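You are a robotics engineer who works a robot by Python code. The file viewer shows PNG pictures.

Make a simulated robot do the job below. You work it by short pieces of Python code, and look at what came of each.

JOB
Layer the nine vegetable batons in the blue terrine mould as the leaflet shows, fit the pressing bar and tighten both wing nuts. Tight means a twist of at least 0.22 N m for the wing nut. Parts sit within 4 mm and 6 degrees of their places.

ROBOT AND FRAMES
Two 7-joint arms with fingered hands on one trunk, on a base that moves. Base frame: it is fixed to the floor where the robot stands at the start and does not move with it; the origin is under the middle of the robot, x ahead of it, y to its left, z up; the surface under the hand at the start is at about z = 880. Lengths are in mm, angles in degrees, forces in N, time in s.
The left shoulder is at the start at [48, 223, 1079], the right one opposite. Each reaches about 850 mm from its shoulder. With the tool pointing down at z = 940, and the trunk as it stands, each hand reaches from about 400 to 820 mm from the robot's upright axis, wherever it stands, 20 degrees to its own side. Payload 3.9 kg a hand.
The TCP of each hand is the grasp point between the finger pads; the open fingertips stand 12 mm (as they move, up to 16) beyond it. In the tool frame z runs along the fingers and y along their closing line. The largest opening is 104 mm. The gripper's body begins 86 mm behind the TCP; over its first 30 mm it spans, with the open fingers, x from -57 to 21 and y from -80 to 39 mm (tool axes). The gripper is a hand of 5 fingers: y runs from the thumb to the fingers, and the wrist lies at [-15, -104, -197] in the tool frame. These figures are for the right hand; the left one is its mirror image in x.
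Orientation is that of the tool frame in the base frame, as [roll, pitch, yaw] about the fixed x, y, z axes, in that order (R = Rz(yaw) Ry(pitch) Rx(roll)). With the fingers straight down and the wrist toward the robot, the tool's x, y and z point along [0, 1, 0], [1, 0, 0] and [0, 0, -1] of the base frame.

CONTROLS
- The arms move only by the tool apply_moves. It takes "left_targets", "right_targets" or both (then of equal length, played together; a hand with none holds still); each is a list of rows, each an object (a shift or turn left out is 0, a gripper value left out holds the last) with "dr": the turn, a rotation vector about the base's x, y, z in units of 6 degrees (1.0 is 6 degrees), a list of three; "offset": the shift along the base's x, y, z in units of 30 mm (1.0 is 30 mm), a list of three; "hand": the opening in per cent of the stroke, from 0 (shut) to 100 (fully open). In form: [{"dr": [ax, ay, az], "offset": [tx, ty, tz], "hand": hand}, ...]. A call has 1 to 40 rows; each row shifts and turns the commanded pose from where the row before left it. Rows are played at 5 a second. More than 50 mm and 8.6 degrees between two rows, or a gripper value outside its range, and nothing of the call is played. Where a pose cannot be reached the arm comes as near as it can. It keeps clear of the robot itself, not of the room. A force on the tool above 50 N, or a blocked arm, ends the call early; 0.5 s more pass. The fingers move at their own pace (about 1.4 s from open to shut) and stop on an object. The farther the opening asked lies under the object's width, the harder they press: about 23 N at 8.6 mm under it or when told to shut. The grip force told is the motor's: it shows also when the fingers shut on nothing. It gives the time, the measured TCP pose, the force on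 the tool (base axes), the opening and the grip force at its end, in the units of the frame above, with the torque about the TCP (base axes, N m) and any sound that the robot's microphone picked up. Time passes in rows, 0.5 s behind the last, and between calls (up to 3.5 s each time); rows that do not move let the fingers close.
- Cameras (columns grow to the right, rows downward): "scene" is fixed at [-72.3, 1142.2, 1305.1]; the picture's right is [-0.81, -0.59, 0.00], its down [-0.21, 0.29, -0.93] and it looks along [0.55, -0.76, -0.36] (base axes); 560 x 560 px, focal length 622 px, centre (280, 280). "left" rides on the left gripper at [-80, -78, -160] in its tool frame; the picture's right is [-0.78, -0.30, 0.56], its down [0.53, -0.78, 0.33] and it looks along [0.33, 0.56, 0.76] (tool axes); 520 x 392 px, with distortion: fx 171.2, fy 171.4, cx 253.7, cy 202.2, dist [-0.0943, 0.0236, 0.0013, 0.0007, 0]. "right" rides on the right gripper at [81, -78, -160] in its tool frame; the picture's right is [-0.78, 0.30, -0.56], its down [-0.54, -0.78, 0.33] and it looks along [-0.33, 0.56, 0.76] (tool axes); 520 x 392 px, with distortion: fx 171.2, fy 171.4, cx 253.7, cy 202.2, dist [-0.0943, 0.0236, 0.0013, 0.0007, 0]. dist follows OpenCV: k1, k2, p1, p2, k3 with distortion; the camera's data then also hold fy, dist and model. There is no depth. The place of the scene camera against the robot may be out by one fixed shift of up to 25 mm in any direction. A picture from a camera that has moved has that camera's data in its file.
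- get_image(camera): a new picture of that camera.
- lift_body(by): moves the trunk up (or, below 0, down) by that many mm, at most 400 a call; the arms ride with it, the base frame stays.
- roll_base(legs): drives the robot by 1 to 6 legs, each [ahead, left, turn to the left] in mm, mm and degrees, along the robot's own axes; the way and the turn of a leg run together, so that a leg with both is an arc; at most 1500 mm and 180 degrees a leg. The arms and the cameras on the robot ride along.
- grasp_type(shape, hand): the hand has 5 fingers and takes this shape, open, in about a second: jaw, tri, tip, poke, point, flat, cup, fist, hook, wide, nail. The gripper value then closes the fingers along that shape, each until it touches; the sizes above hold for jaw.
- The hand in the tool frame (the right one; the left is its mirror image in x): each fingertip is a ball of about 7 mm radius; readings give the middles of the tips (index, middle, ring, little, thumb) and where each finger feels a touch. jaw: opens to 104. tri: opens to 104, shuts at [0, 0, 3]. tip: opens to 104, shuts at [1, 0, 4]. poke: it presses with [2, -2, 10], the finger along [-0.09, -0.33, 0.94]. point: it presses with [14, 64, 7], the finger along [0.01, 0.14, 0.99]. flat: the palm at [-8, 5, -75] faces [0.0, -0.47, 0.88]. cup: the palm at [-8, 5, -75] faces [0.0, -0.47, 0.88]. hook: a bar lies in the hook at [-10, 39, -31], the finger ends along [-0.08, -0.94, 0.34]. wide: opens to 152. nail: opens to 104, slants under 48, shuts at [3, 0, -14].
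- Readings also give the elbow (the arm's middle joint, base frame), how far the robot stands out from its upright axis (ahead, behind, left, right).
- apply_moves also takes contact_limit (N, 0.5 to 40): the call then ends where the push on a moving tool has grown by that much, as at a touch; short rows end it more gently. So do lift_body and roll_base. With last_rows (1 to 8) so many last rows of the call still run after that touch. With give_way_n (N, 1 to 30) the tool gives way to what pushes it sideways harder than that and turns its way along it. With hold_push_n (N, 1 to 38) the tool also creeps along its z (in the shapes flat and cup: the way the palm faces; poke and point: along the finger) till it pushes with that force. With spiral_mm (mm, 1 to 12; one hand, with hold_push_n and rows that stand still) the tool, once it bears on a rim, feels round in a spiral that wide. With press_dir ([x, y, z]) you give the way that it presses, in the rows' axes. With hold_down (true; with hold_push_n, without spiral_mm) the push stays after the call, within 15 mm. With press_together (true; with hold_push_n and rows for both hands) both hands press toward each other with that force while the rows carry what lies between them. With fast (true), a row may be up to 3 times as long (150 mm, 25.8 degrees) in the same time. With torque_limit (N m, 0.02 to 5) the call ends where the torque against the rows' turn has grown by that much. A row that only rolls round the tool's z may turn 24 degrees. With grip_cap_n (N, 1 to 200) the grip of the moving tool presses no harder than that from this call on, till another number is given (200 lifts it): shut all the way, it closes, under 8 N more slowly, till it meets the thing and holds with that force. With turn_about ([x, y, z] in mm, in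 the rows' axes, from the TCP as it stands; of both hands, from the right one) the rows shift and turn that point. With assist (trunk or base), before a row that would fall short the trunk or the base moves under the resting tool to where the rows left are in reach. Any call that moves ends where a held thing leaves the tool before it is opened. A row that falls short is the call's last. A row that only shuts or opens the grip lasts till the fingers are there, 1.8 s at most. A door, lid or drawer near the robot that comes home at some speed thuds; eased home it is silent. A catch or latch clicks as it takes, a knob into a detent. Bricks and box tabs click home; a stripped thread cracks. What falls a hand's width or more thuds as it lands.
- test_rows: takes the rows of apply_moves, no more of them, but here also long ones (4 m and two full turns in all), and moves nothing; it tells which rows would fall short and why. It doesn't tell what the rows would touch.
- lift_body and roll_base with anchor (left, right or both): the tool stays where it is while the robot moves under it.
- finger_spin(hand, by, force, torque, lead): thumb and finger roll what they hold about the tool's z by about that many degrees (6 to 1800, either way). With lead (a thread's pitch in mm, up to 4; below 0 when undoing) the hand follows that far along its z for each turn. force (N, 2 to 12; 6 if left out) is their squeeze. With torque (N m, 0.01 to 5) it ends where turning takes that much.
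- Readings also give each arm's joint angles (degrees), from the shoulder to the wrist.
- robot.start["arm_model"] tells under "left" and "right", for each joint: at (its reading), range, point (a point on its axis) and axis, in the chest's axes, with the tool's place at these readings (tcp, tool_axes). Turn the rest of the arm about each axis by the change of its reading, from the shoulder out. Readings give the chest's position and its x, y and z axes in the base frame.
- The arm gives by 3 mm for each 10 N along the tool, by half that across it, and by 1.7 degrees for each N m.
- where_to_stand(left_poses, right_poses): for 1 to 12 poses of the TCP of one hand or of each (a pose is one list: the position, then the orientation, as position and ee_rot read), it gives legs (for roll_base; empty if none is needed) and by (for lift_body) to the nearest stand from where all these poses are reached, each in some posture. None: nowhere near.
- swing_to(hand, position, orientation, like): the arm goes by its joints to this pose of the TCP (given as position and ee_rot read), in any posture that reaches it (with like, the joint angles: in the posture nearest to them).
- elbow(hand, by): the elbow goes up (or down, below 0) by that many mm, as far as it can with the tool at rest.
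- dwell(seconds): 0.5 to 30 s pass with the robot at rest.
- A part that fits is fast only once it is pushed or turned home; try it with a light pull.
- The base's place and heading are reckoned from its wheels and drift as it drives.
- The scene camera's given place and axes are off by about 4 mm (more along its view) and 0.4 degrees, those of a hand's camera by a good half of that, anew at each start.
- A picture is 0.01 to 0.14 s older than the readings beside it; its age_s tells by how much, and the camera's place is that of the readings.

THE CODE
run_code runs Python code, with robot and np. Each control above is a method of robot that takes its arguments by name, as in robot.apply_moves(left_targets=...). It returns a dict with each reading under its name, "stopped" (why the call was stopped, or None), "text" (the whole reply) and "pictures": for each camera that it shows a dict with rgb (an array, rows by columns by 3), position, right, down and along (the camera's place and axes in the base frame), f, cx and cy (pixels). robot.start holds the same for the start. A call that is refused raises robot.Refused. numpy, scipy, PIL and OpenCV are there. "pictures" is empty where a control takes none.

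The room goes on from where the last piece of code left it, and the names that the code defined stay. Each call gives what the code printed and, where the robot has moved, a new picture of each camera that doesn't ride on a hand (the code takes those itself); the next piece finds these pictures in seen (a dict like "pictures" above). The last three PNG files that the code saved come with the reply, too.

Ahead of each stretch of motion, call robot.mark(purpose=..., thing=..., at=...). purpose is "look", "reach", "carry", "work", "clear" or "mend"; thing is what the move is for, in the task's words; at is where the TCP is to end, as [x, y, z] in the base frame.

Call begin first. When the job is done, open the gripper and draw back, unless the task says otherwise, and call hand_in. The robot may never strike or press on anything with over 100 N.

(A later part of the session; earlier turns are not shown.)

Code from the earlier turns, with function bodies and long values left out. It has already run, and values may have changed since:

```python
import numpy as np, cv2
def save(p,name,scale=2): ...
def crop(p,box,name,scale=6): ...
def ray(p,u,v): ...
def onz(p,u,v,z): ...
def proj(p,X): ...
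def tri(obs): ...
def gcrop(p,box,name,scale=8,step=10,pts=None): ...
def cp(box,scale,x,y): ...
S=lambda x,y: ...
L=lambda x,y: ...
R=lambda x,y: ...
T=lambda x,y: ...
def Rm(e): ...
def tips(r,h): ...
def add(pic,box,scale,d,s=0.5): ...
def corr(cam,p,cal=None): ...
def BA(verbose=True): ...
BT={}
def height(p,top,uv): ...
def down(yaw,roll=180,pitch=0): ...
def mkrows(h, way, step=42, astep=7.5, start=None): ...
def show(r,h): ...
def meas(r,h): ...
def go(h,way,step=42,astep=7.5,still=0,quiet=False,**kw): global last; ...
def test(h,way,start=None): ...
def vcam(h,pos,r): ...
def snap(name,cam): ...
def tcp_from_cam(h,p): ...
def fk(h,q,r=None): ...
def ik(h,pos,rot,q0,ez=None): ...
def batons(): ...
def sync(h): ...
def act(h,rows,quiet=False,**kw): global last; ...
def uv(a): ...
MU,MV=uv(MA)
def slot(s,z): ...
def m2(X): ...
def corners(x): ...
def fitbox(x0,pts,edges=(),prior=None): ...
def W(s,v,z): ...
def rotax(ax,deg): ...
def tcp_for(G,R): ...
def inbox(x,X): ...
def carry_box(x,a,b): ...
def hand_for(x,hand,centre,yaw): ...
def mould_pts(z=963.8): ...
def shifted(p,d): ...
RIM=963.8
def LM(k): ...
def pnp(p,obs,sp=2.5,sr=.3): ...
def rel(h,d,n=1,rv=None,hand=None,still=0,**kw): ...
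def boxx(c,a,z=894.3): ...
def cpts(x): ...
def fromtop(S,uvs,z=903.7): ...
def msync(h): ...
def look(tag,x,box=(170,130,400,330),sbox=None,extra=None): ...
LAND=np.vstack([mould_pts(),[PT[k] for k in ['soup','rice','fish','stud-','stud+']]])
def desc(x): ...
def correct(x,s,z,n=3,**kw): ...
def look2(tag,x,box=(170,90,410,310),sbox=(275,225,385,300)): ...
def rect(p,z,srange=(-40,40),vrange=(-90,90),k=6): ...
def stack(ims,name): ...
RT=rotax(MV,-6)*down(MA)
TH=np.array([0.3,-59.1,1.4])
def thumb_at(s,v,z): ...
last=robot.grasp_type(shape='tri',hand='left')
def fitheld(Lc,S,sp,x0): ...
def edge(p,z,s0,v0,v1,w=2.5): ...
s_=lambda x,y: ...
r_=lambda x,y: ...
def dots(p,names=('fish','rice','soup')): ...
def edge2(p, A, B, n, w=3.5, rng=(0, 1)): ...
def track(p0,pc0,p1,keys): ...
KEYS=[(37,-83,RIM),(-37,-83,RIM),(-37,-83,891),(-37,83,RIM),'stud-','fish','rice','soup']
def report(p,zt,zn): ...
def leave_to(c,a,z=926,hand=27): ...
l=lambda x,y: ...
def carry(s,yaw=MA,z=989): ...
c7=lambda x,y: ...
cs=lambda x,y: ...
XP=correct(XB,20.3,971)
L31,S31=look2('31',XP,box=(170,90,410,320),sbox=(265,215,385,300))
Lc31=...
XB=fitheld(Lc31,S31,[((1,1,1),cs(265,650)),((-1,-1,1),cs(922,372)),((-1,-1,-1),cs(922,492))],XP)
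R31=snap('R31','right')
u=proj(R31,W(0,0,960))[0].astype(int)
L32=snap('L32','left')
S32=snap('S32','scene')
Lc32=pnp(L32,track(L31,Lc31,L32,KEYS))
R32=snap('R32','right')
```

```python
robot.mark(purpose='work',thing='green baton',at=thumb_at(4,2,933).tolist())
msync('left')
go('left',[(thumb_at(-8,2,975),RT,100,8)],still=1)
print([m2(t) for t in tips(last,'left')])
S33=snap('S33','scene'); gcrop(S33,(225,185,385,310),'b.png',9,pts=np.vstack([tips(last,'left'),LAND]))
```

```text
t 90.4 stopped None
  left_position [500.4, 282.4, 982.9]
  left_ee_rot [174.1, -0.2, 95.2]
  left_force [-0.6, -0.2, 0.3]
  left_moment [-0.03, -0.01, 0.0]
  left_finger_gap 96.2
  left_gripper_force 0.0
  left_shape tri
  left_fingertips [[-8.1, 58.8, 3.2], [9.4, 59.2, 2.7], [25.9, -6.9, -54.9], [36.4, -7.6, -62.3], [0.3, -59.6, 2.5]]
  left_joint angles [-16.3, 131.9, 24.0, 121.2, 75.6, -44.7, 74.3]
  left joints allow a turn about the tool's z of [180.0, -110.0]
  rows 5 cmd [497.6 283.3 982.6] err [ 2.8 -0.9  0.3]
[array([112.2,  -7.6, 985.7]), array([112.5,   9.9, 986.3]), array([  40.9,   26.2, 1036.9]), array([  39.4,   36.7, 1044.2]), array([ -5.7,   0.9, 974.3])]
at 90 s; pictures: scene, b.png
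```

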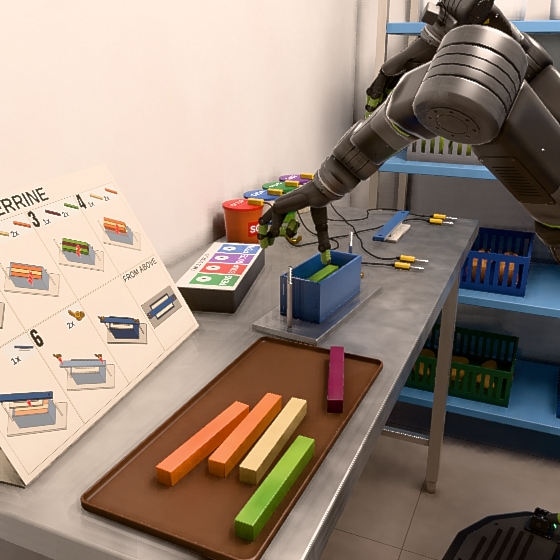

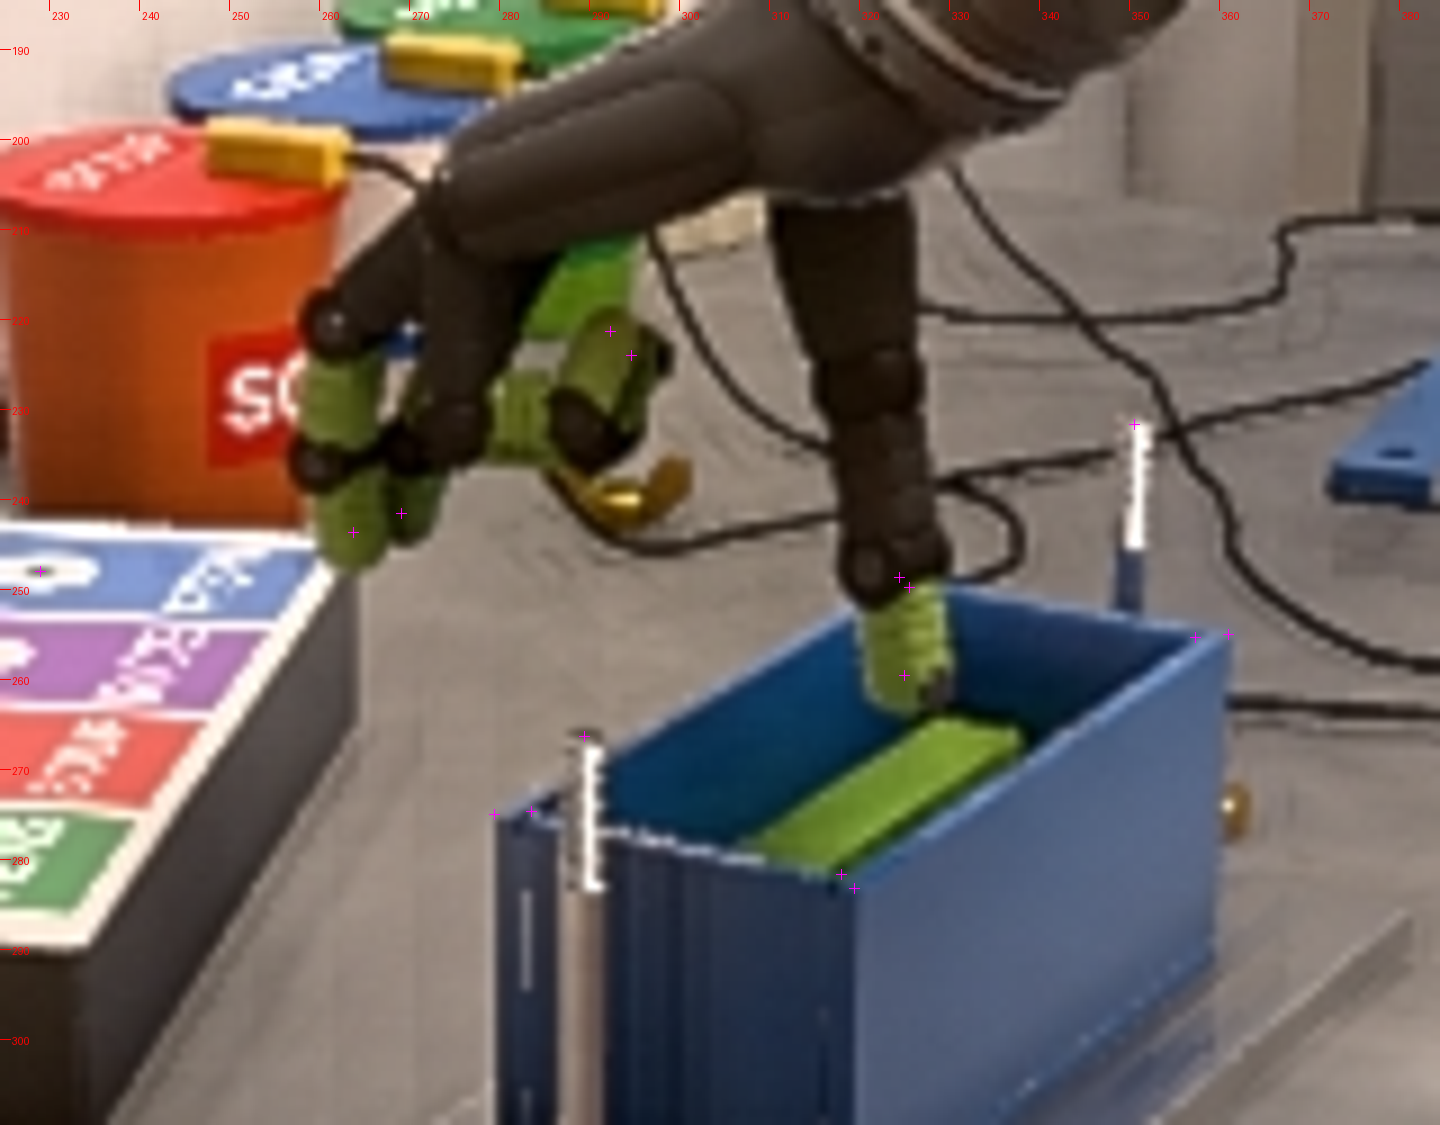

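```python
rows=[{'offset':((-1.0*MU+[0,0,-14])/30).tolist()}]*2+[{'offset':[0,0,-14/30]}]+[{'offset':(MU*3/30).tolist()}]*5
act('left',rows,contact_limit=2.5)
print([m2(t) for t in tips(last,'left')][4])
L34=snap('L34','left'); R34=snap('R34','right'); S34=snap('S34','scene')
gcrop(L34,(170,140,440,390),'a.png',6,pts=LAND); gcrop(S34,(225,185,385,310),'b.png',9,pts=np.vstack([tips(last,'left'),LAND]))
```

```text
t 95.7 stopped None
  left_position [512.8, 283.6, 940.5]
  left_ee_rot [174.1, -0.2, 95.2]
  left_force [-1.8, -1.1, 0.2]
  left_moment [-0.01, -0.02, -0.01]
  left_finger_gap 101.2
  left_gripper_force 0.0
  left_shape tri
  left_fingertips [[-8.1, 58.8, 3.2], [9.4, 59.2, 2.7], [25.9, -6.9, -54.9], [36.4, -7.6, -62.3], [1.2, -62.2, 0.2]]
  left_touch [None, None, None, None, [-0.6, -53.0, -2.1]]
  left_joint angles [-24.0, 132.1, 24.1, 120.4, 65.9, -42.4, 81.7]
  left joints allow a turn about the tool's z of [20.0, -120.0]
[  4.    1.9 933.9]
at 96 s; pictures: scene, a.png, b.png
```

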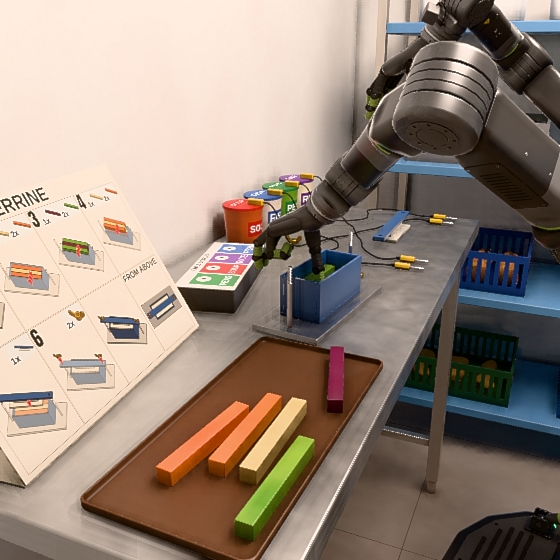

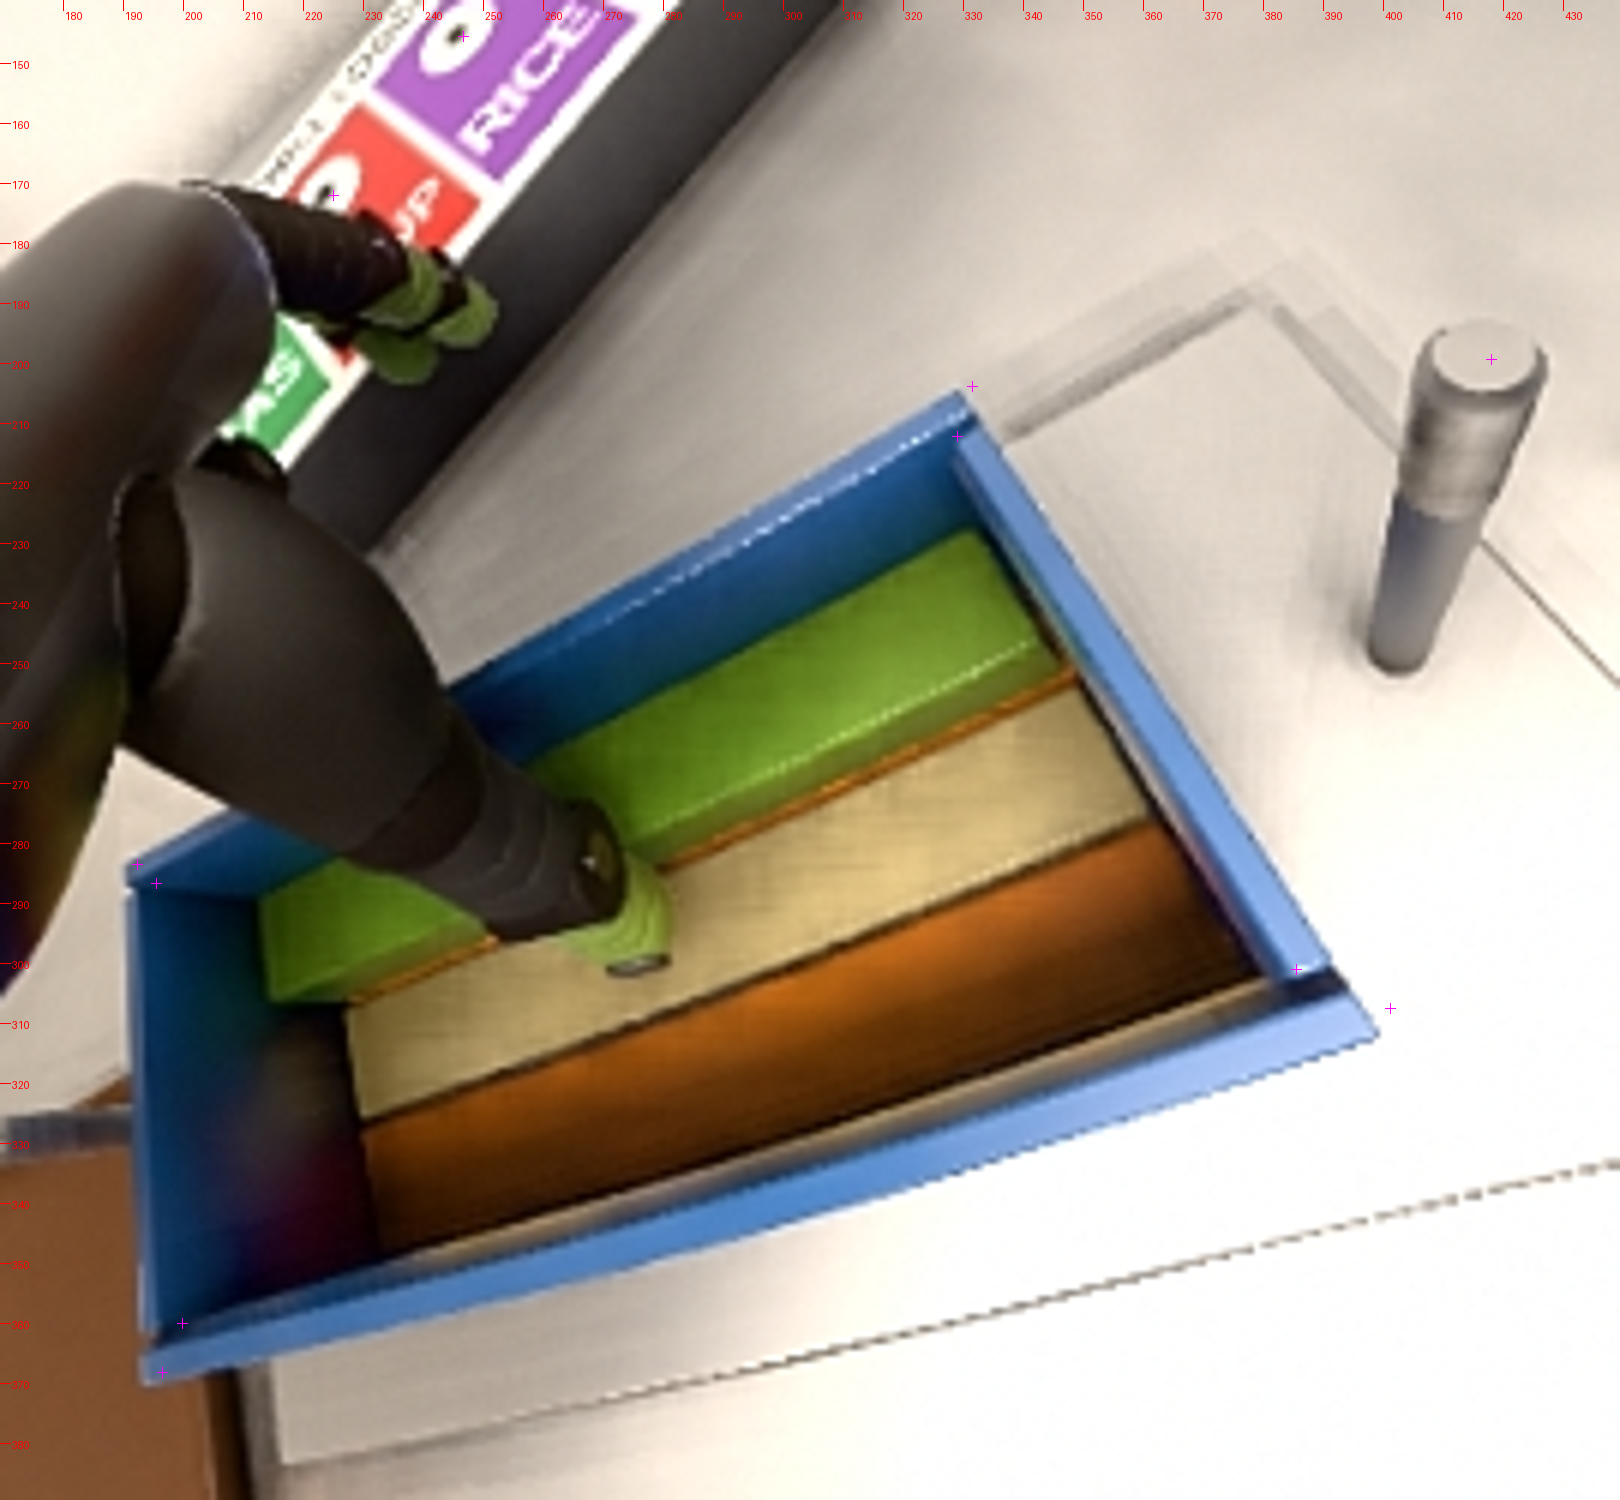

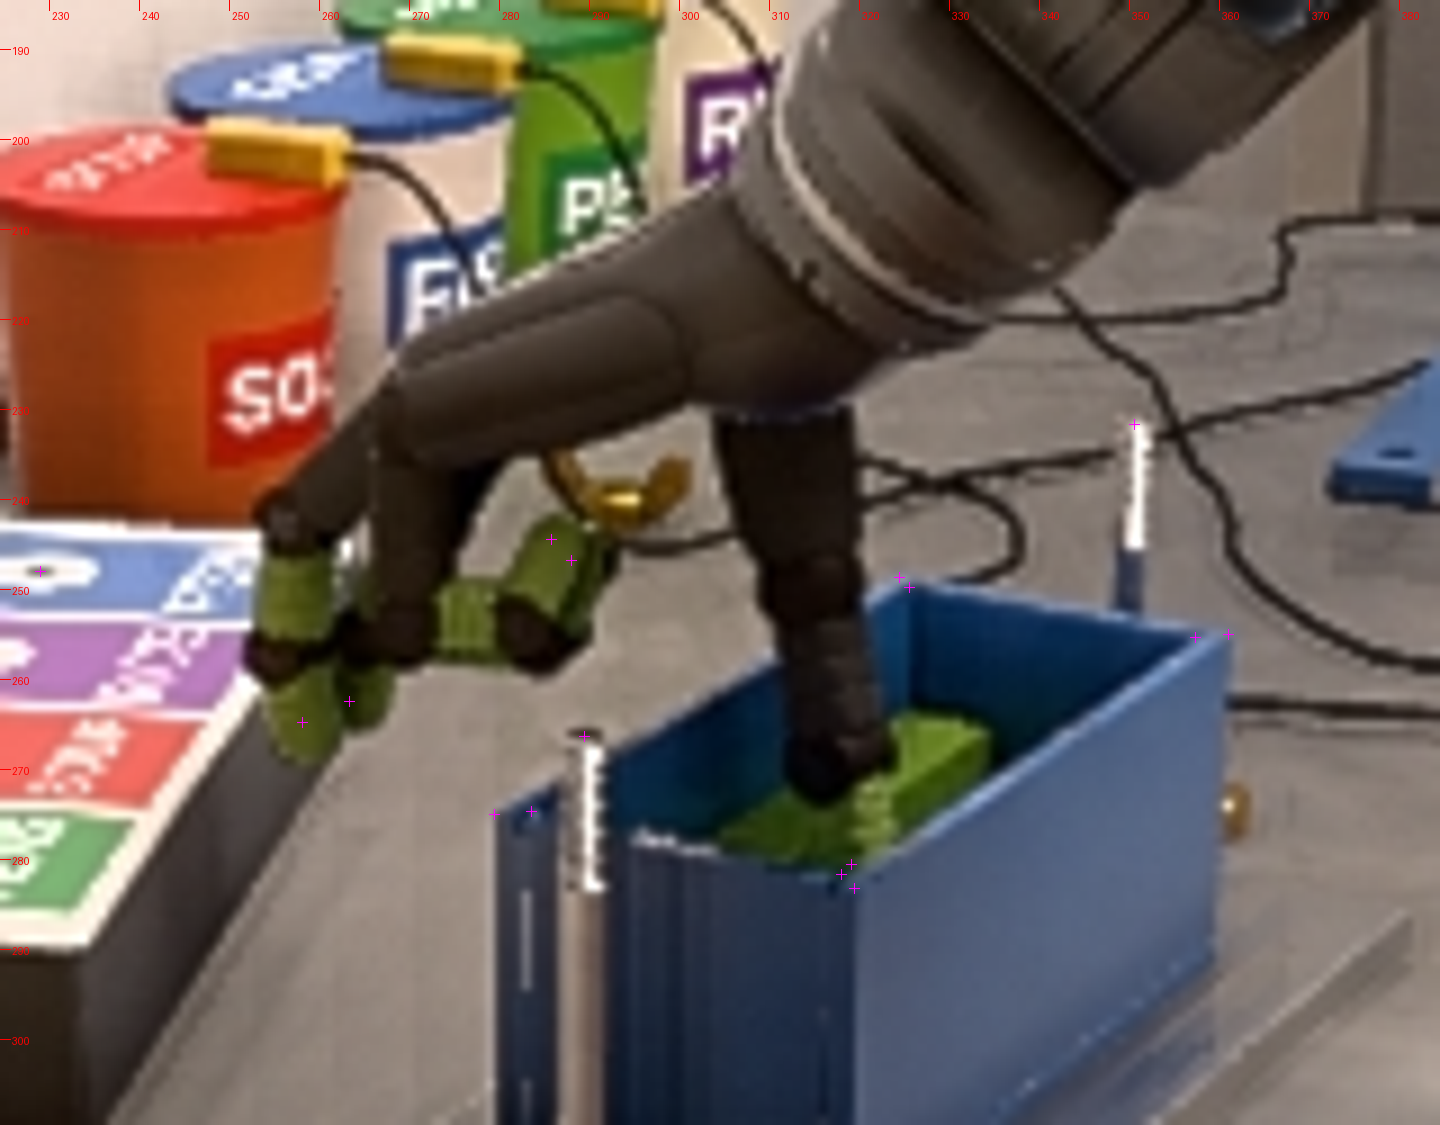

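```python
c6=lambda x,y: cp((170,140),6,x,y)
Lc34=pnp(L34,[((37,-83,RIM),c6(958,389)),((-37,-83,RIM),c6(1381,1035)),((-37,83,RIM),c6(143,1386)),((37,83,RIM),c6(126,868)),('stud-',c6(1484,355)),('rice',c6(455,36))])
stack([rect(Lc34,936),rect(Lc34,917.5),rect(Lc34,RIM)],'a.png')
gcrop(S34,(140,335,360,555),'b.png',7,pts=np.vstack([cpts(boxx(*BT[k][:2],894.5)) for k in ('g2','y1','o4','o3','p')]) if len(BT['g2'])==2 else None)
print(BT)
```

```text
pnp [ 0.5 -2.7 -3.8] [ 0.5 -0.2  0.1] res [ 0.1 -0.3  0.3 -0.8 -0.2 -0.1 -0.5  0.5 -0.1  0.7  0.2 -0.1]
{'g1': (array([393.8, 653.5, 903.7]), np.float64(100.83573933937184)), 'o1': (array([384.7, 549.6, 903.7]), np.float64(103.58802487036927)), 'o2': (array([345.7, 503.3, 903.7]), np.float64(101.03491023022163)), 'p': (array([288.9, 492. , 903.7]), np.float64(119.82225530352854)), 'o3': (array([343. , 706.2, 903.7]), np.float64(100.90227801610801)), 'o4': (array([306.9, 663.6, 903.7]), np.float64(101.82228747699767)), 'y1': (array([273.4, 653.8, 903.7]), np.float64(102.7466724615066)), 'g2': (array([224. , 717.7, 903.7]), np.float64(100.45443703118907)), 'y2': (array([304.3, 807.5, 903.7]), np.float64(10.945995142706945))}
at 96 s; pictures: a.png, b.png
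```

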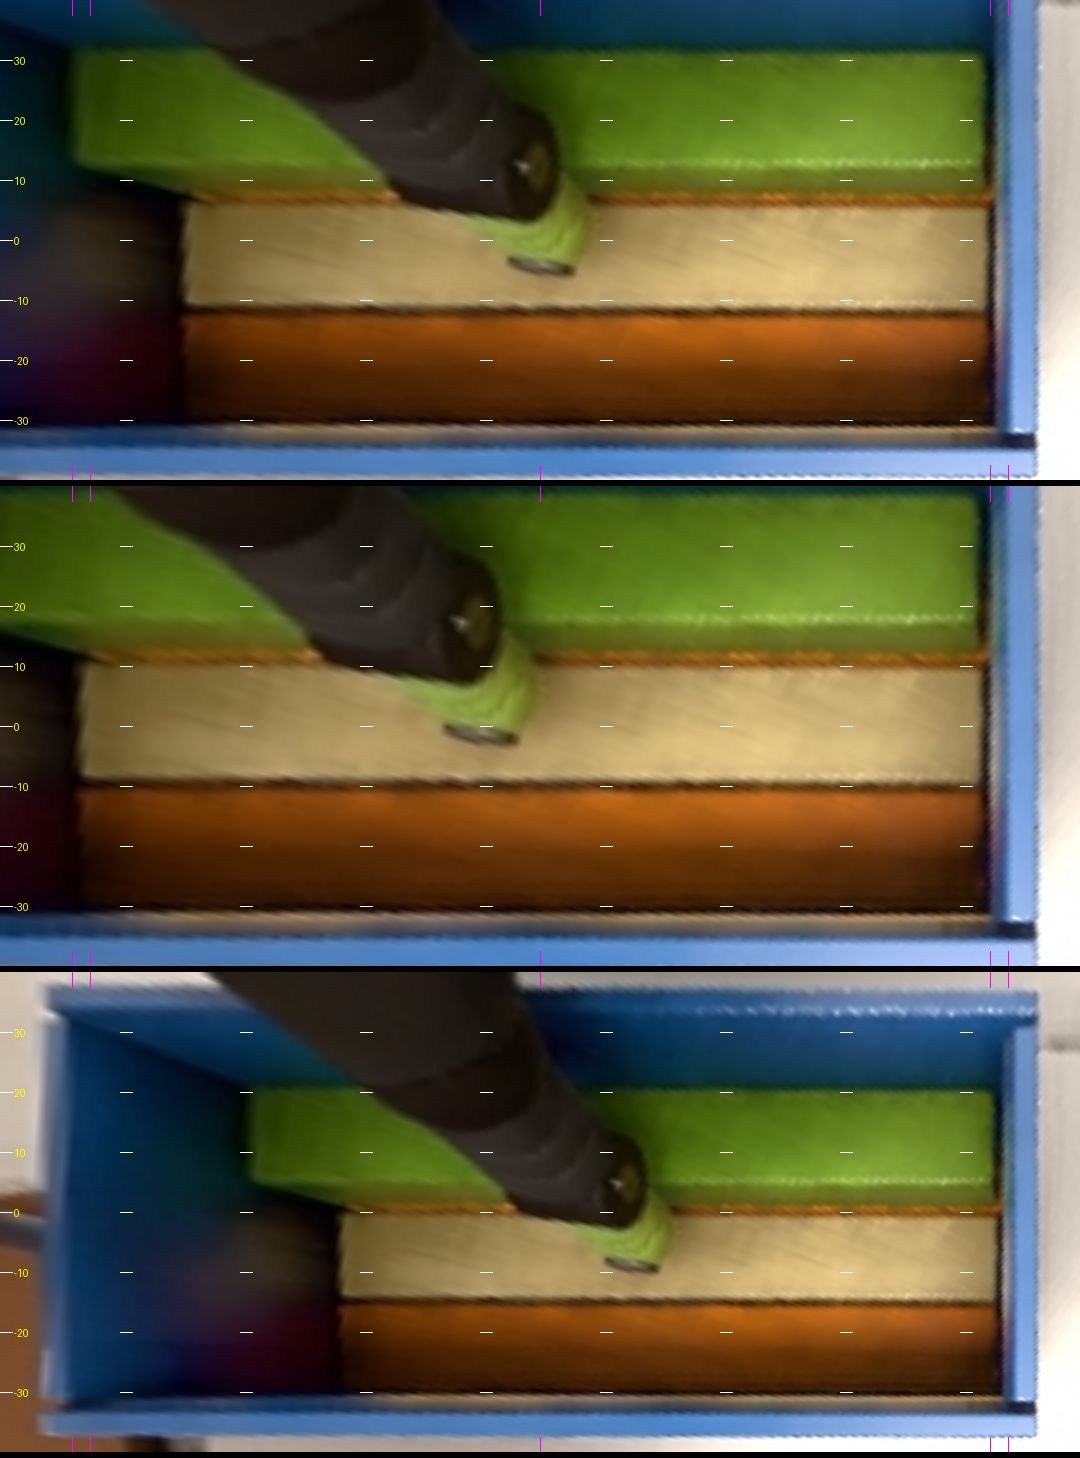

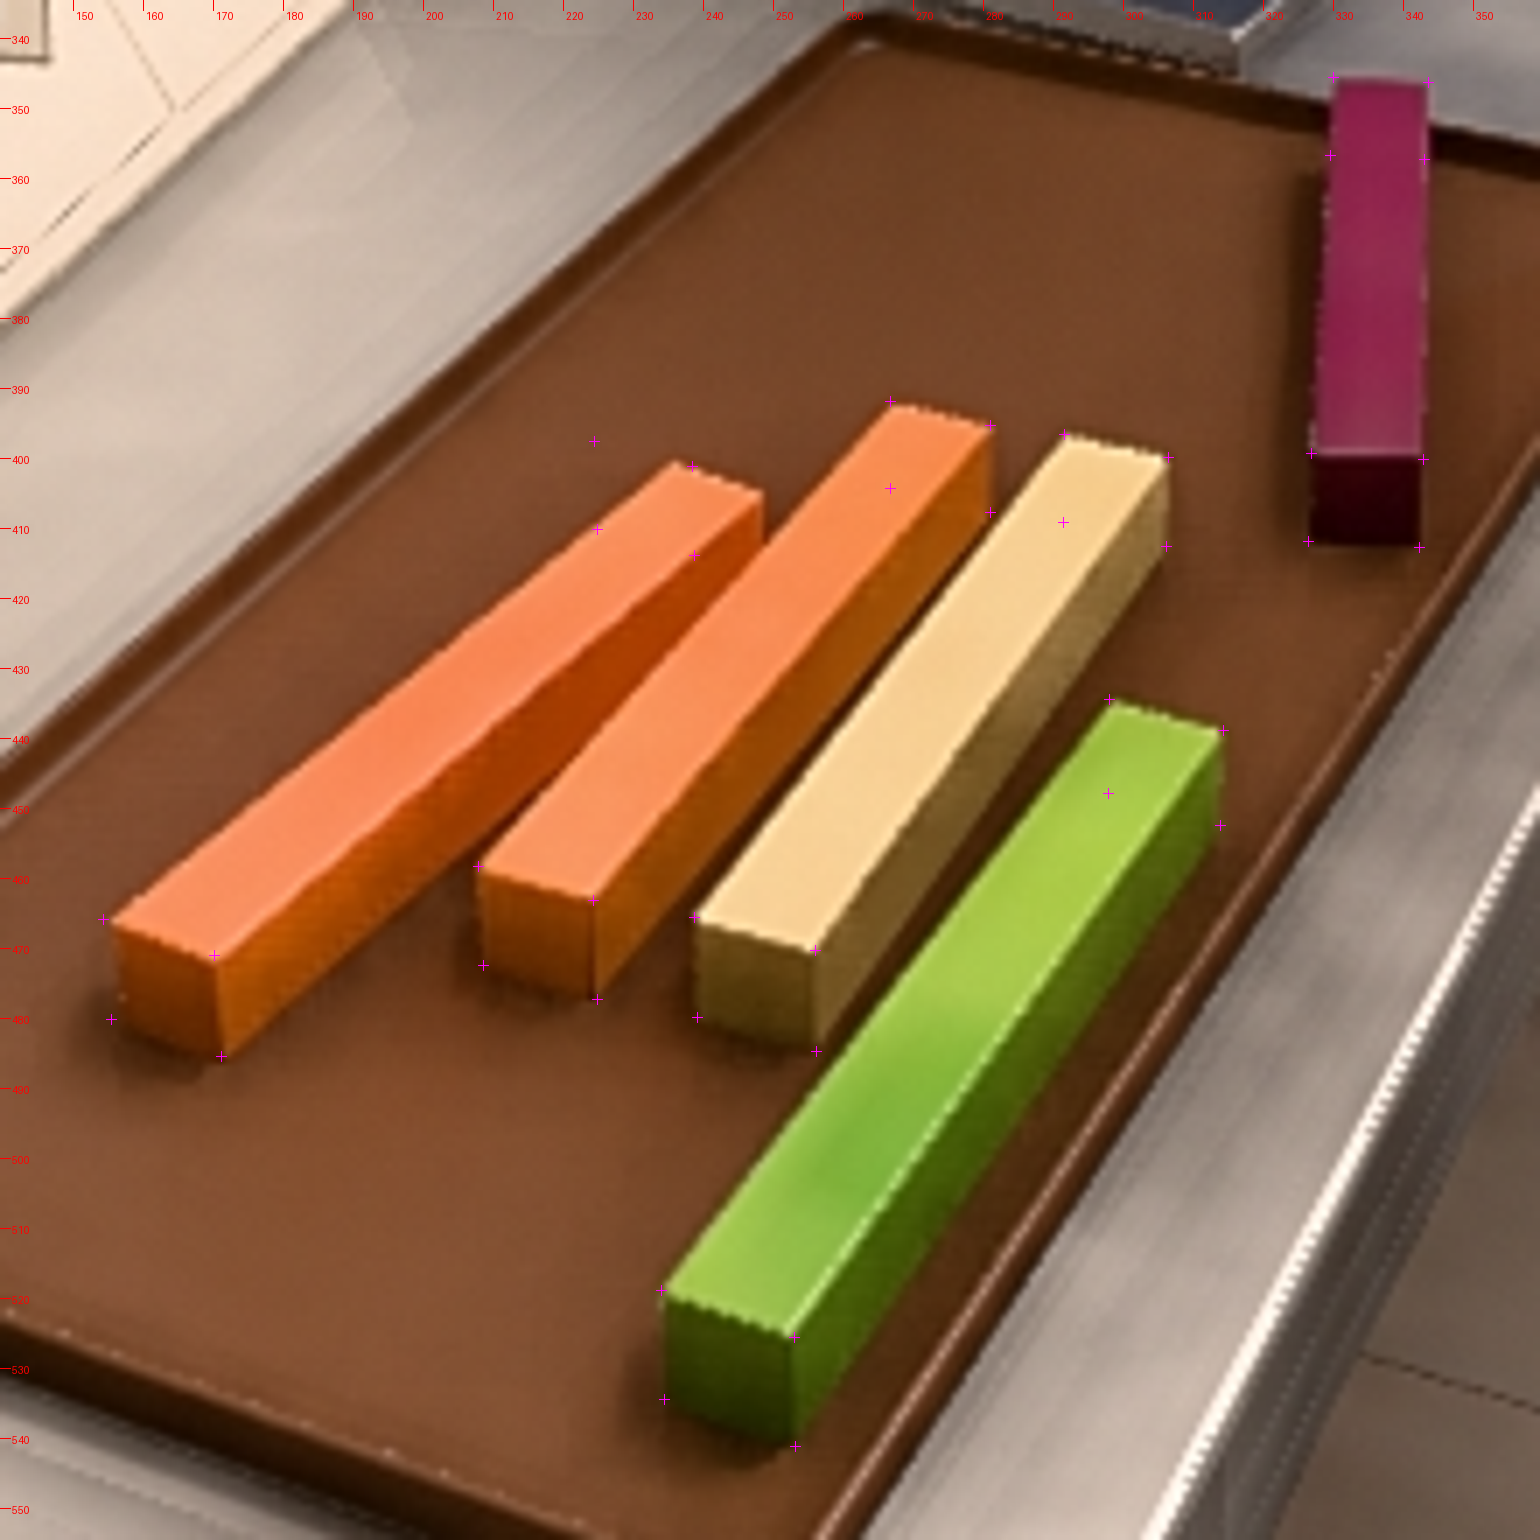

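```python
cb=lambda x,y: cp((140,335),7,x,y)
BT['o3']=fromtop(S34,[cb(110,918),cb(674,461),cb(764,492),cb(219,961)]); print(BT['o3'])
c,a=BT['g2']; u2,v2=uv(a); print(u2,v2)
for k in ('y1',):
    X=cpts(boxx(*BT[k],894.5))[1::2]; print(k,np.round([(X-c)@u2,(X-c)@v2],1))
G=c+22*v2+2*u2; p0=msync('left')[0]
way=[(p0+[-3,0,22],None,None,22),(p0+[-9,6,66],None,None,44),(W(10,130,1036),down(98),26),([G[0]+25,G[1]-110,1010],down(a)),([G[0]+3,G[1]-12,960],down(a)),([G[0],G[1],924],down(a),26,20)]
print(test('left',way+[([G[0],G[1],900],down(a))]))
rows,end=mkrows('left',way); print(len(rows),[r.get('hand') for r in rows])
```

```text
[334.7 705.1 903.7] [150.4  19.4 149.5  20.7]
(array([334.7, 705.1, 903.7]), np.float64(95.27853329579358))
[1.  0.2 0. ] [-0.2  1.   0. ]
y1 [[  30.    24.    50.    44. ]
 [-147.1    2.8 -146.3    3.6]]
every row is in reach
left fingertips at the last pose, as now bent (base frame): [[280.0, 742.0, 897.0], [278.0, 759.0, 897.0], [210.0, 763.0, 954.0], [207.0, 773.0, 961.0], [161.0, 728.0, 898.0]]
21 [None, None, None, None, 26.0, 26.0, 26.0, 26.0, None, None, None, None, None, None, None, None, None, None, None, 26.0, 26.0]
at 96 s; pictures: scene
```

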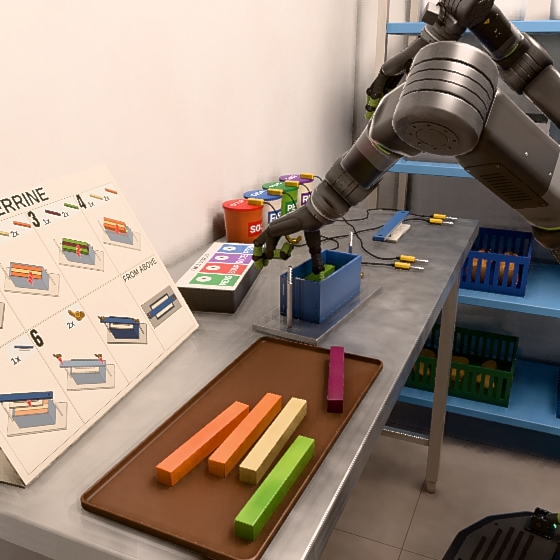

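```python
robot.mark(purpose='reach',thing='green baton',at=[G[0],G[1],901])
go('left',way,still=2)
L35,S35=look('35',boxx(c,a,894.5),box=(190,130,420,330),extra=cpts(boxx(*BT['y1'],894.5)),sbox=(200,420,360,560))
print([np.round([(t-c)@u2,(t-c)@v2,t[2]],1) for t in tips(last,'left')[[0,1,4]]])
```

```text
t 101.1 stopped None
  left_position [221.8, 740.8, 922.6]
  left_ee_rot [179.7, 0.1, 100.4]
  left_force [0.5, 0.2, -0.3]
  left_mean force [0.01, 0.17, 0.05]
  left_moment [0.01, -0.01, 0.01]
  left_finger_gap 25.4
  left_gripper_force 0.1
  left_shape tri
  left_fingertips [[-7.8, 20.3, 4.1], [9.3, 20.0, 3.3], [25.9, -6.9, -54.9], [36.4, -7.6, -62.3], [0.0, -21.4, 2.7]]
  left_joint angles [82.7, 120.2, -79.6, 77.5, 119.4, -58.3, -38.1]
  left joints allow a turn about the tool's z of [60.0, -200.0]
  rows 23 cmd [221.9 739.7 924. ] err [-0.1  1.1 -1.4]
cam tcp [221.6 740.3 921.8] elbow [-93.6, 516.6, 1124.1]
sbox (200, 420, 360, 560)
[array([ 22.4,  15.3, 918.6]), array([ 22.1,  32.4, 919.4]), array([-19.3,  23.1, 919.8])]
at 101 s; pictures: scene, a.png, b.png
```

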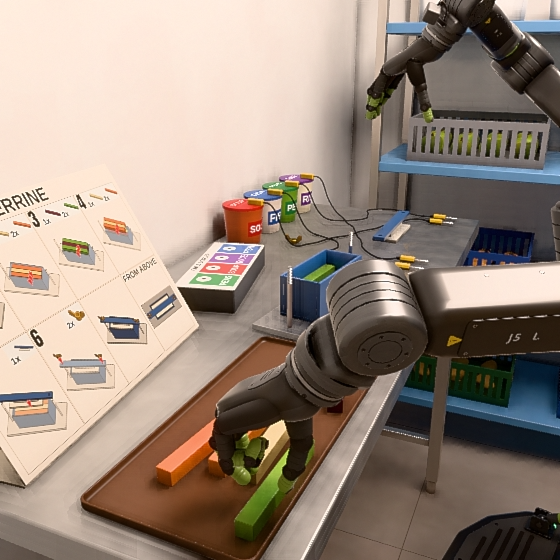

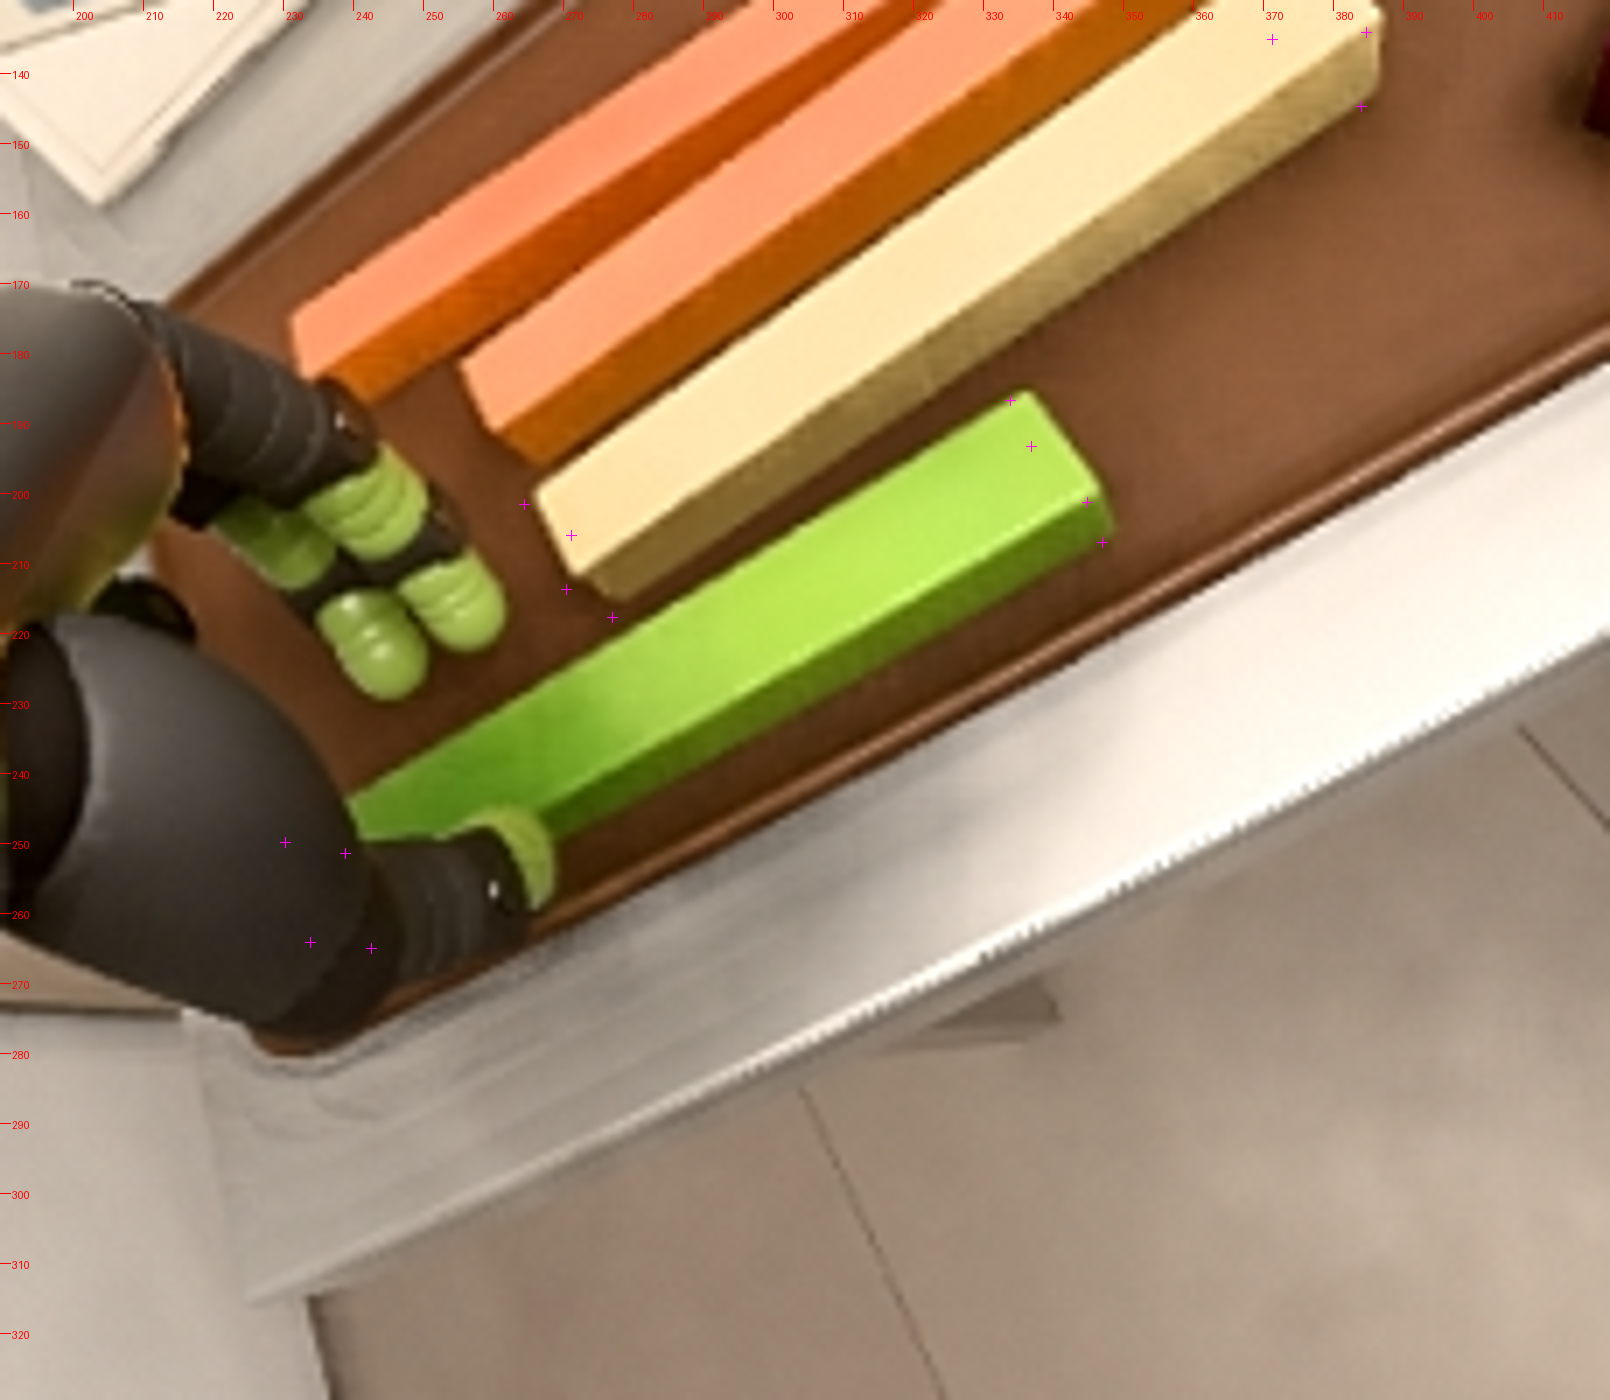

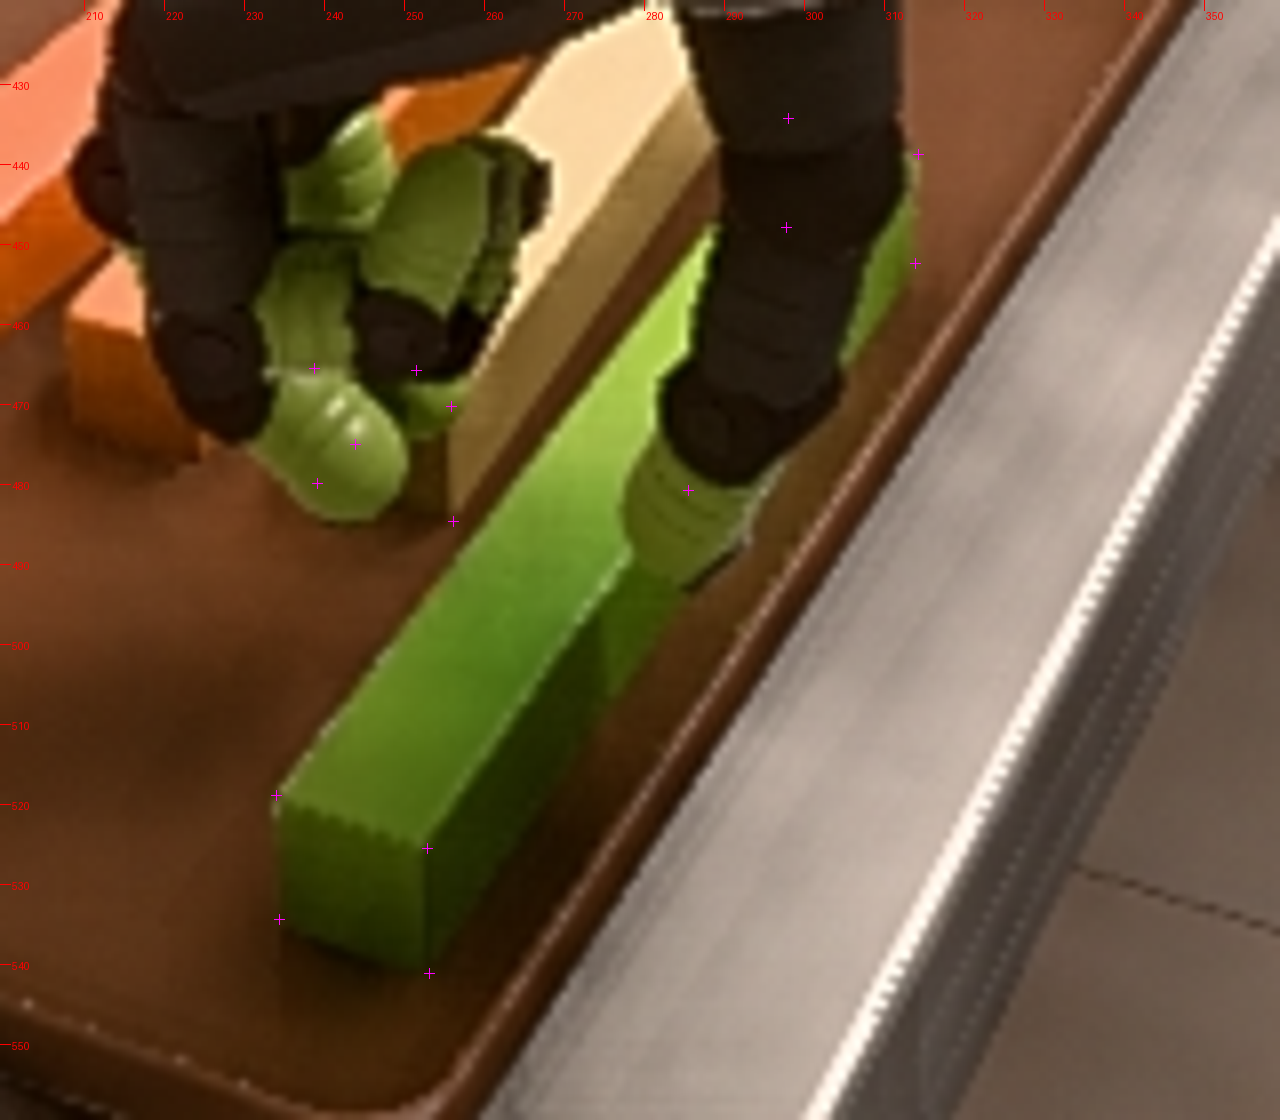

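```python
rows=[{'offset':((-5*v2+[0,0,-9])/30).tolist()},{'offset':[0,0,-6/30]},{'offset':[0,0,-5/30]},{'offset':((3*u2+[0,0,-2.5])/30).tolist()}]
act('left',rows,contact_limit=3.5)
L36,S36=look('36',boxx(c,a,894.5),box=(190,130,420,330),extra=cpts(boxx(*BT['y1'],894.5)),sbox=(200,420,360,560))
print([np.round([(t-c)@u2,(t-c)@v2,t[2]],1) for t in tips(last,'left')[[0,1,4]]])
```

```text
t 102.8 stopped stopped in row 4 (left hand): the force on the tool changed by as much as was asked; the commanded pose now lies on the row's line, as far along as the tool got
  left_position [222.5, 736.1, 905.9]
  left_ee_rot [179.8, 0.1, 100.4]
  left_force [0.0, 0.2, 0.9]
  left_moment [0.0, 0.03, -0.01]
  left_finger_gap 25.7
  left_gripper_force 0.0
  left_shape tri
  left_fingertips [[-7.8, 20.3, 4.1], [9.3, 20.0, 3.3], [25.9, -6.9, -54.9], [36.4, -7.6, -62.3], [-0.5, -22.4, 3.5]]
  left_touch [None, None, None, None, [-2.7, -24.6, 12.3]]
  left_joint angles [83.7, 120.5, -83.0, 79.3, 119.6, -55.4, -38.2]
  left joints allow a turn about the tool's z of [70.0, -200.0]
  stopped in row 4 (left hand) the force on the tool changed by as much as was asked; the commanded pose now lies on the row's line, as far along as the tool got
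cam tcp [221.7 737.5 903.1] elbow [-98.3, 514.8, 1117.5]
sbox (200, 420, 360, 560)
[array([ 22.2,  10.6, 901.9]), array([ 21.9,  27.7, 902.7]), array([-20.5,  17.9, 902.3])]
at 103 s; pictures: scene, a.png, b.png
```

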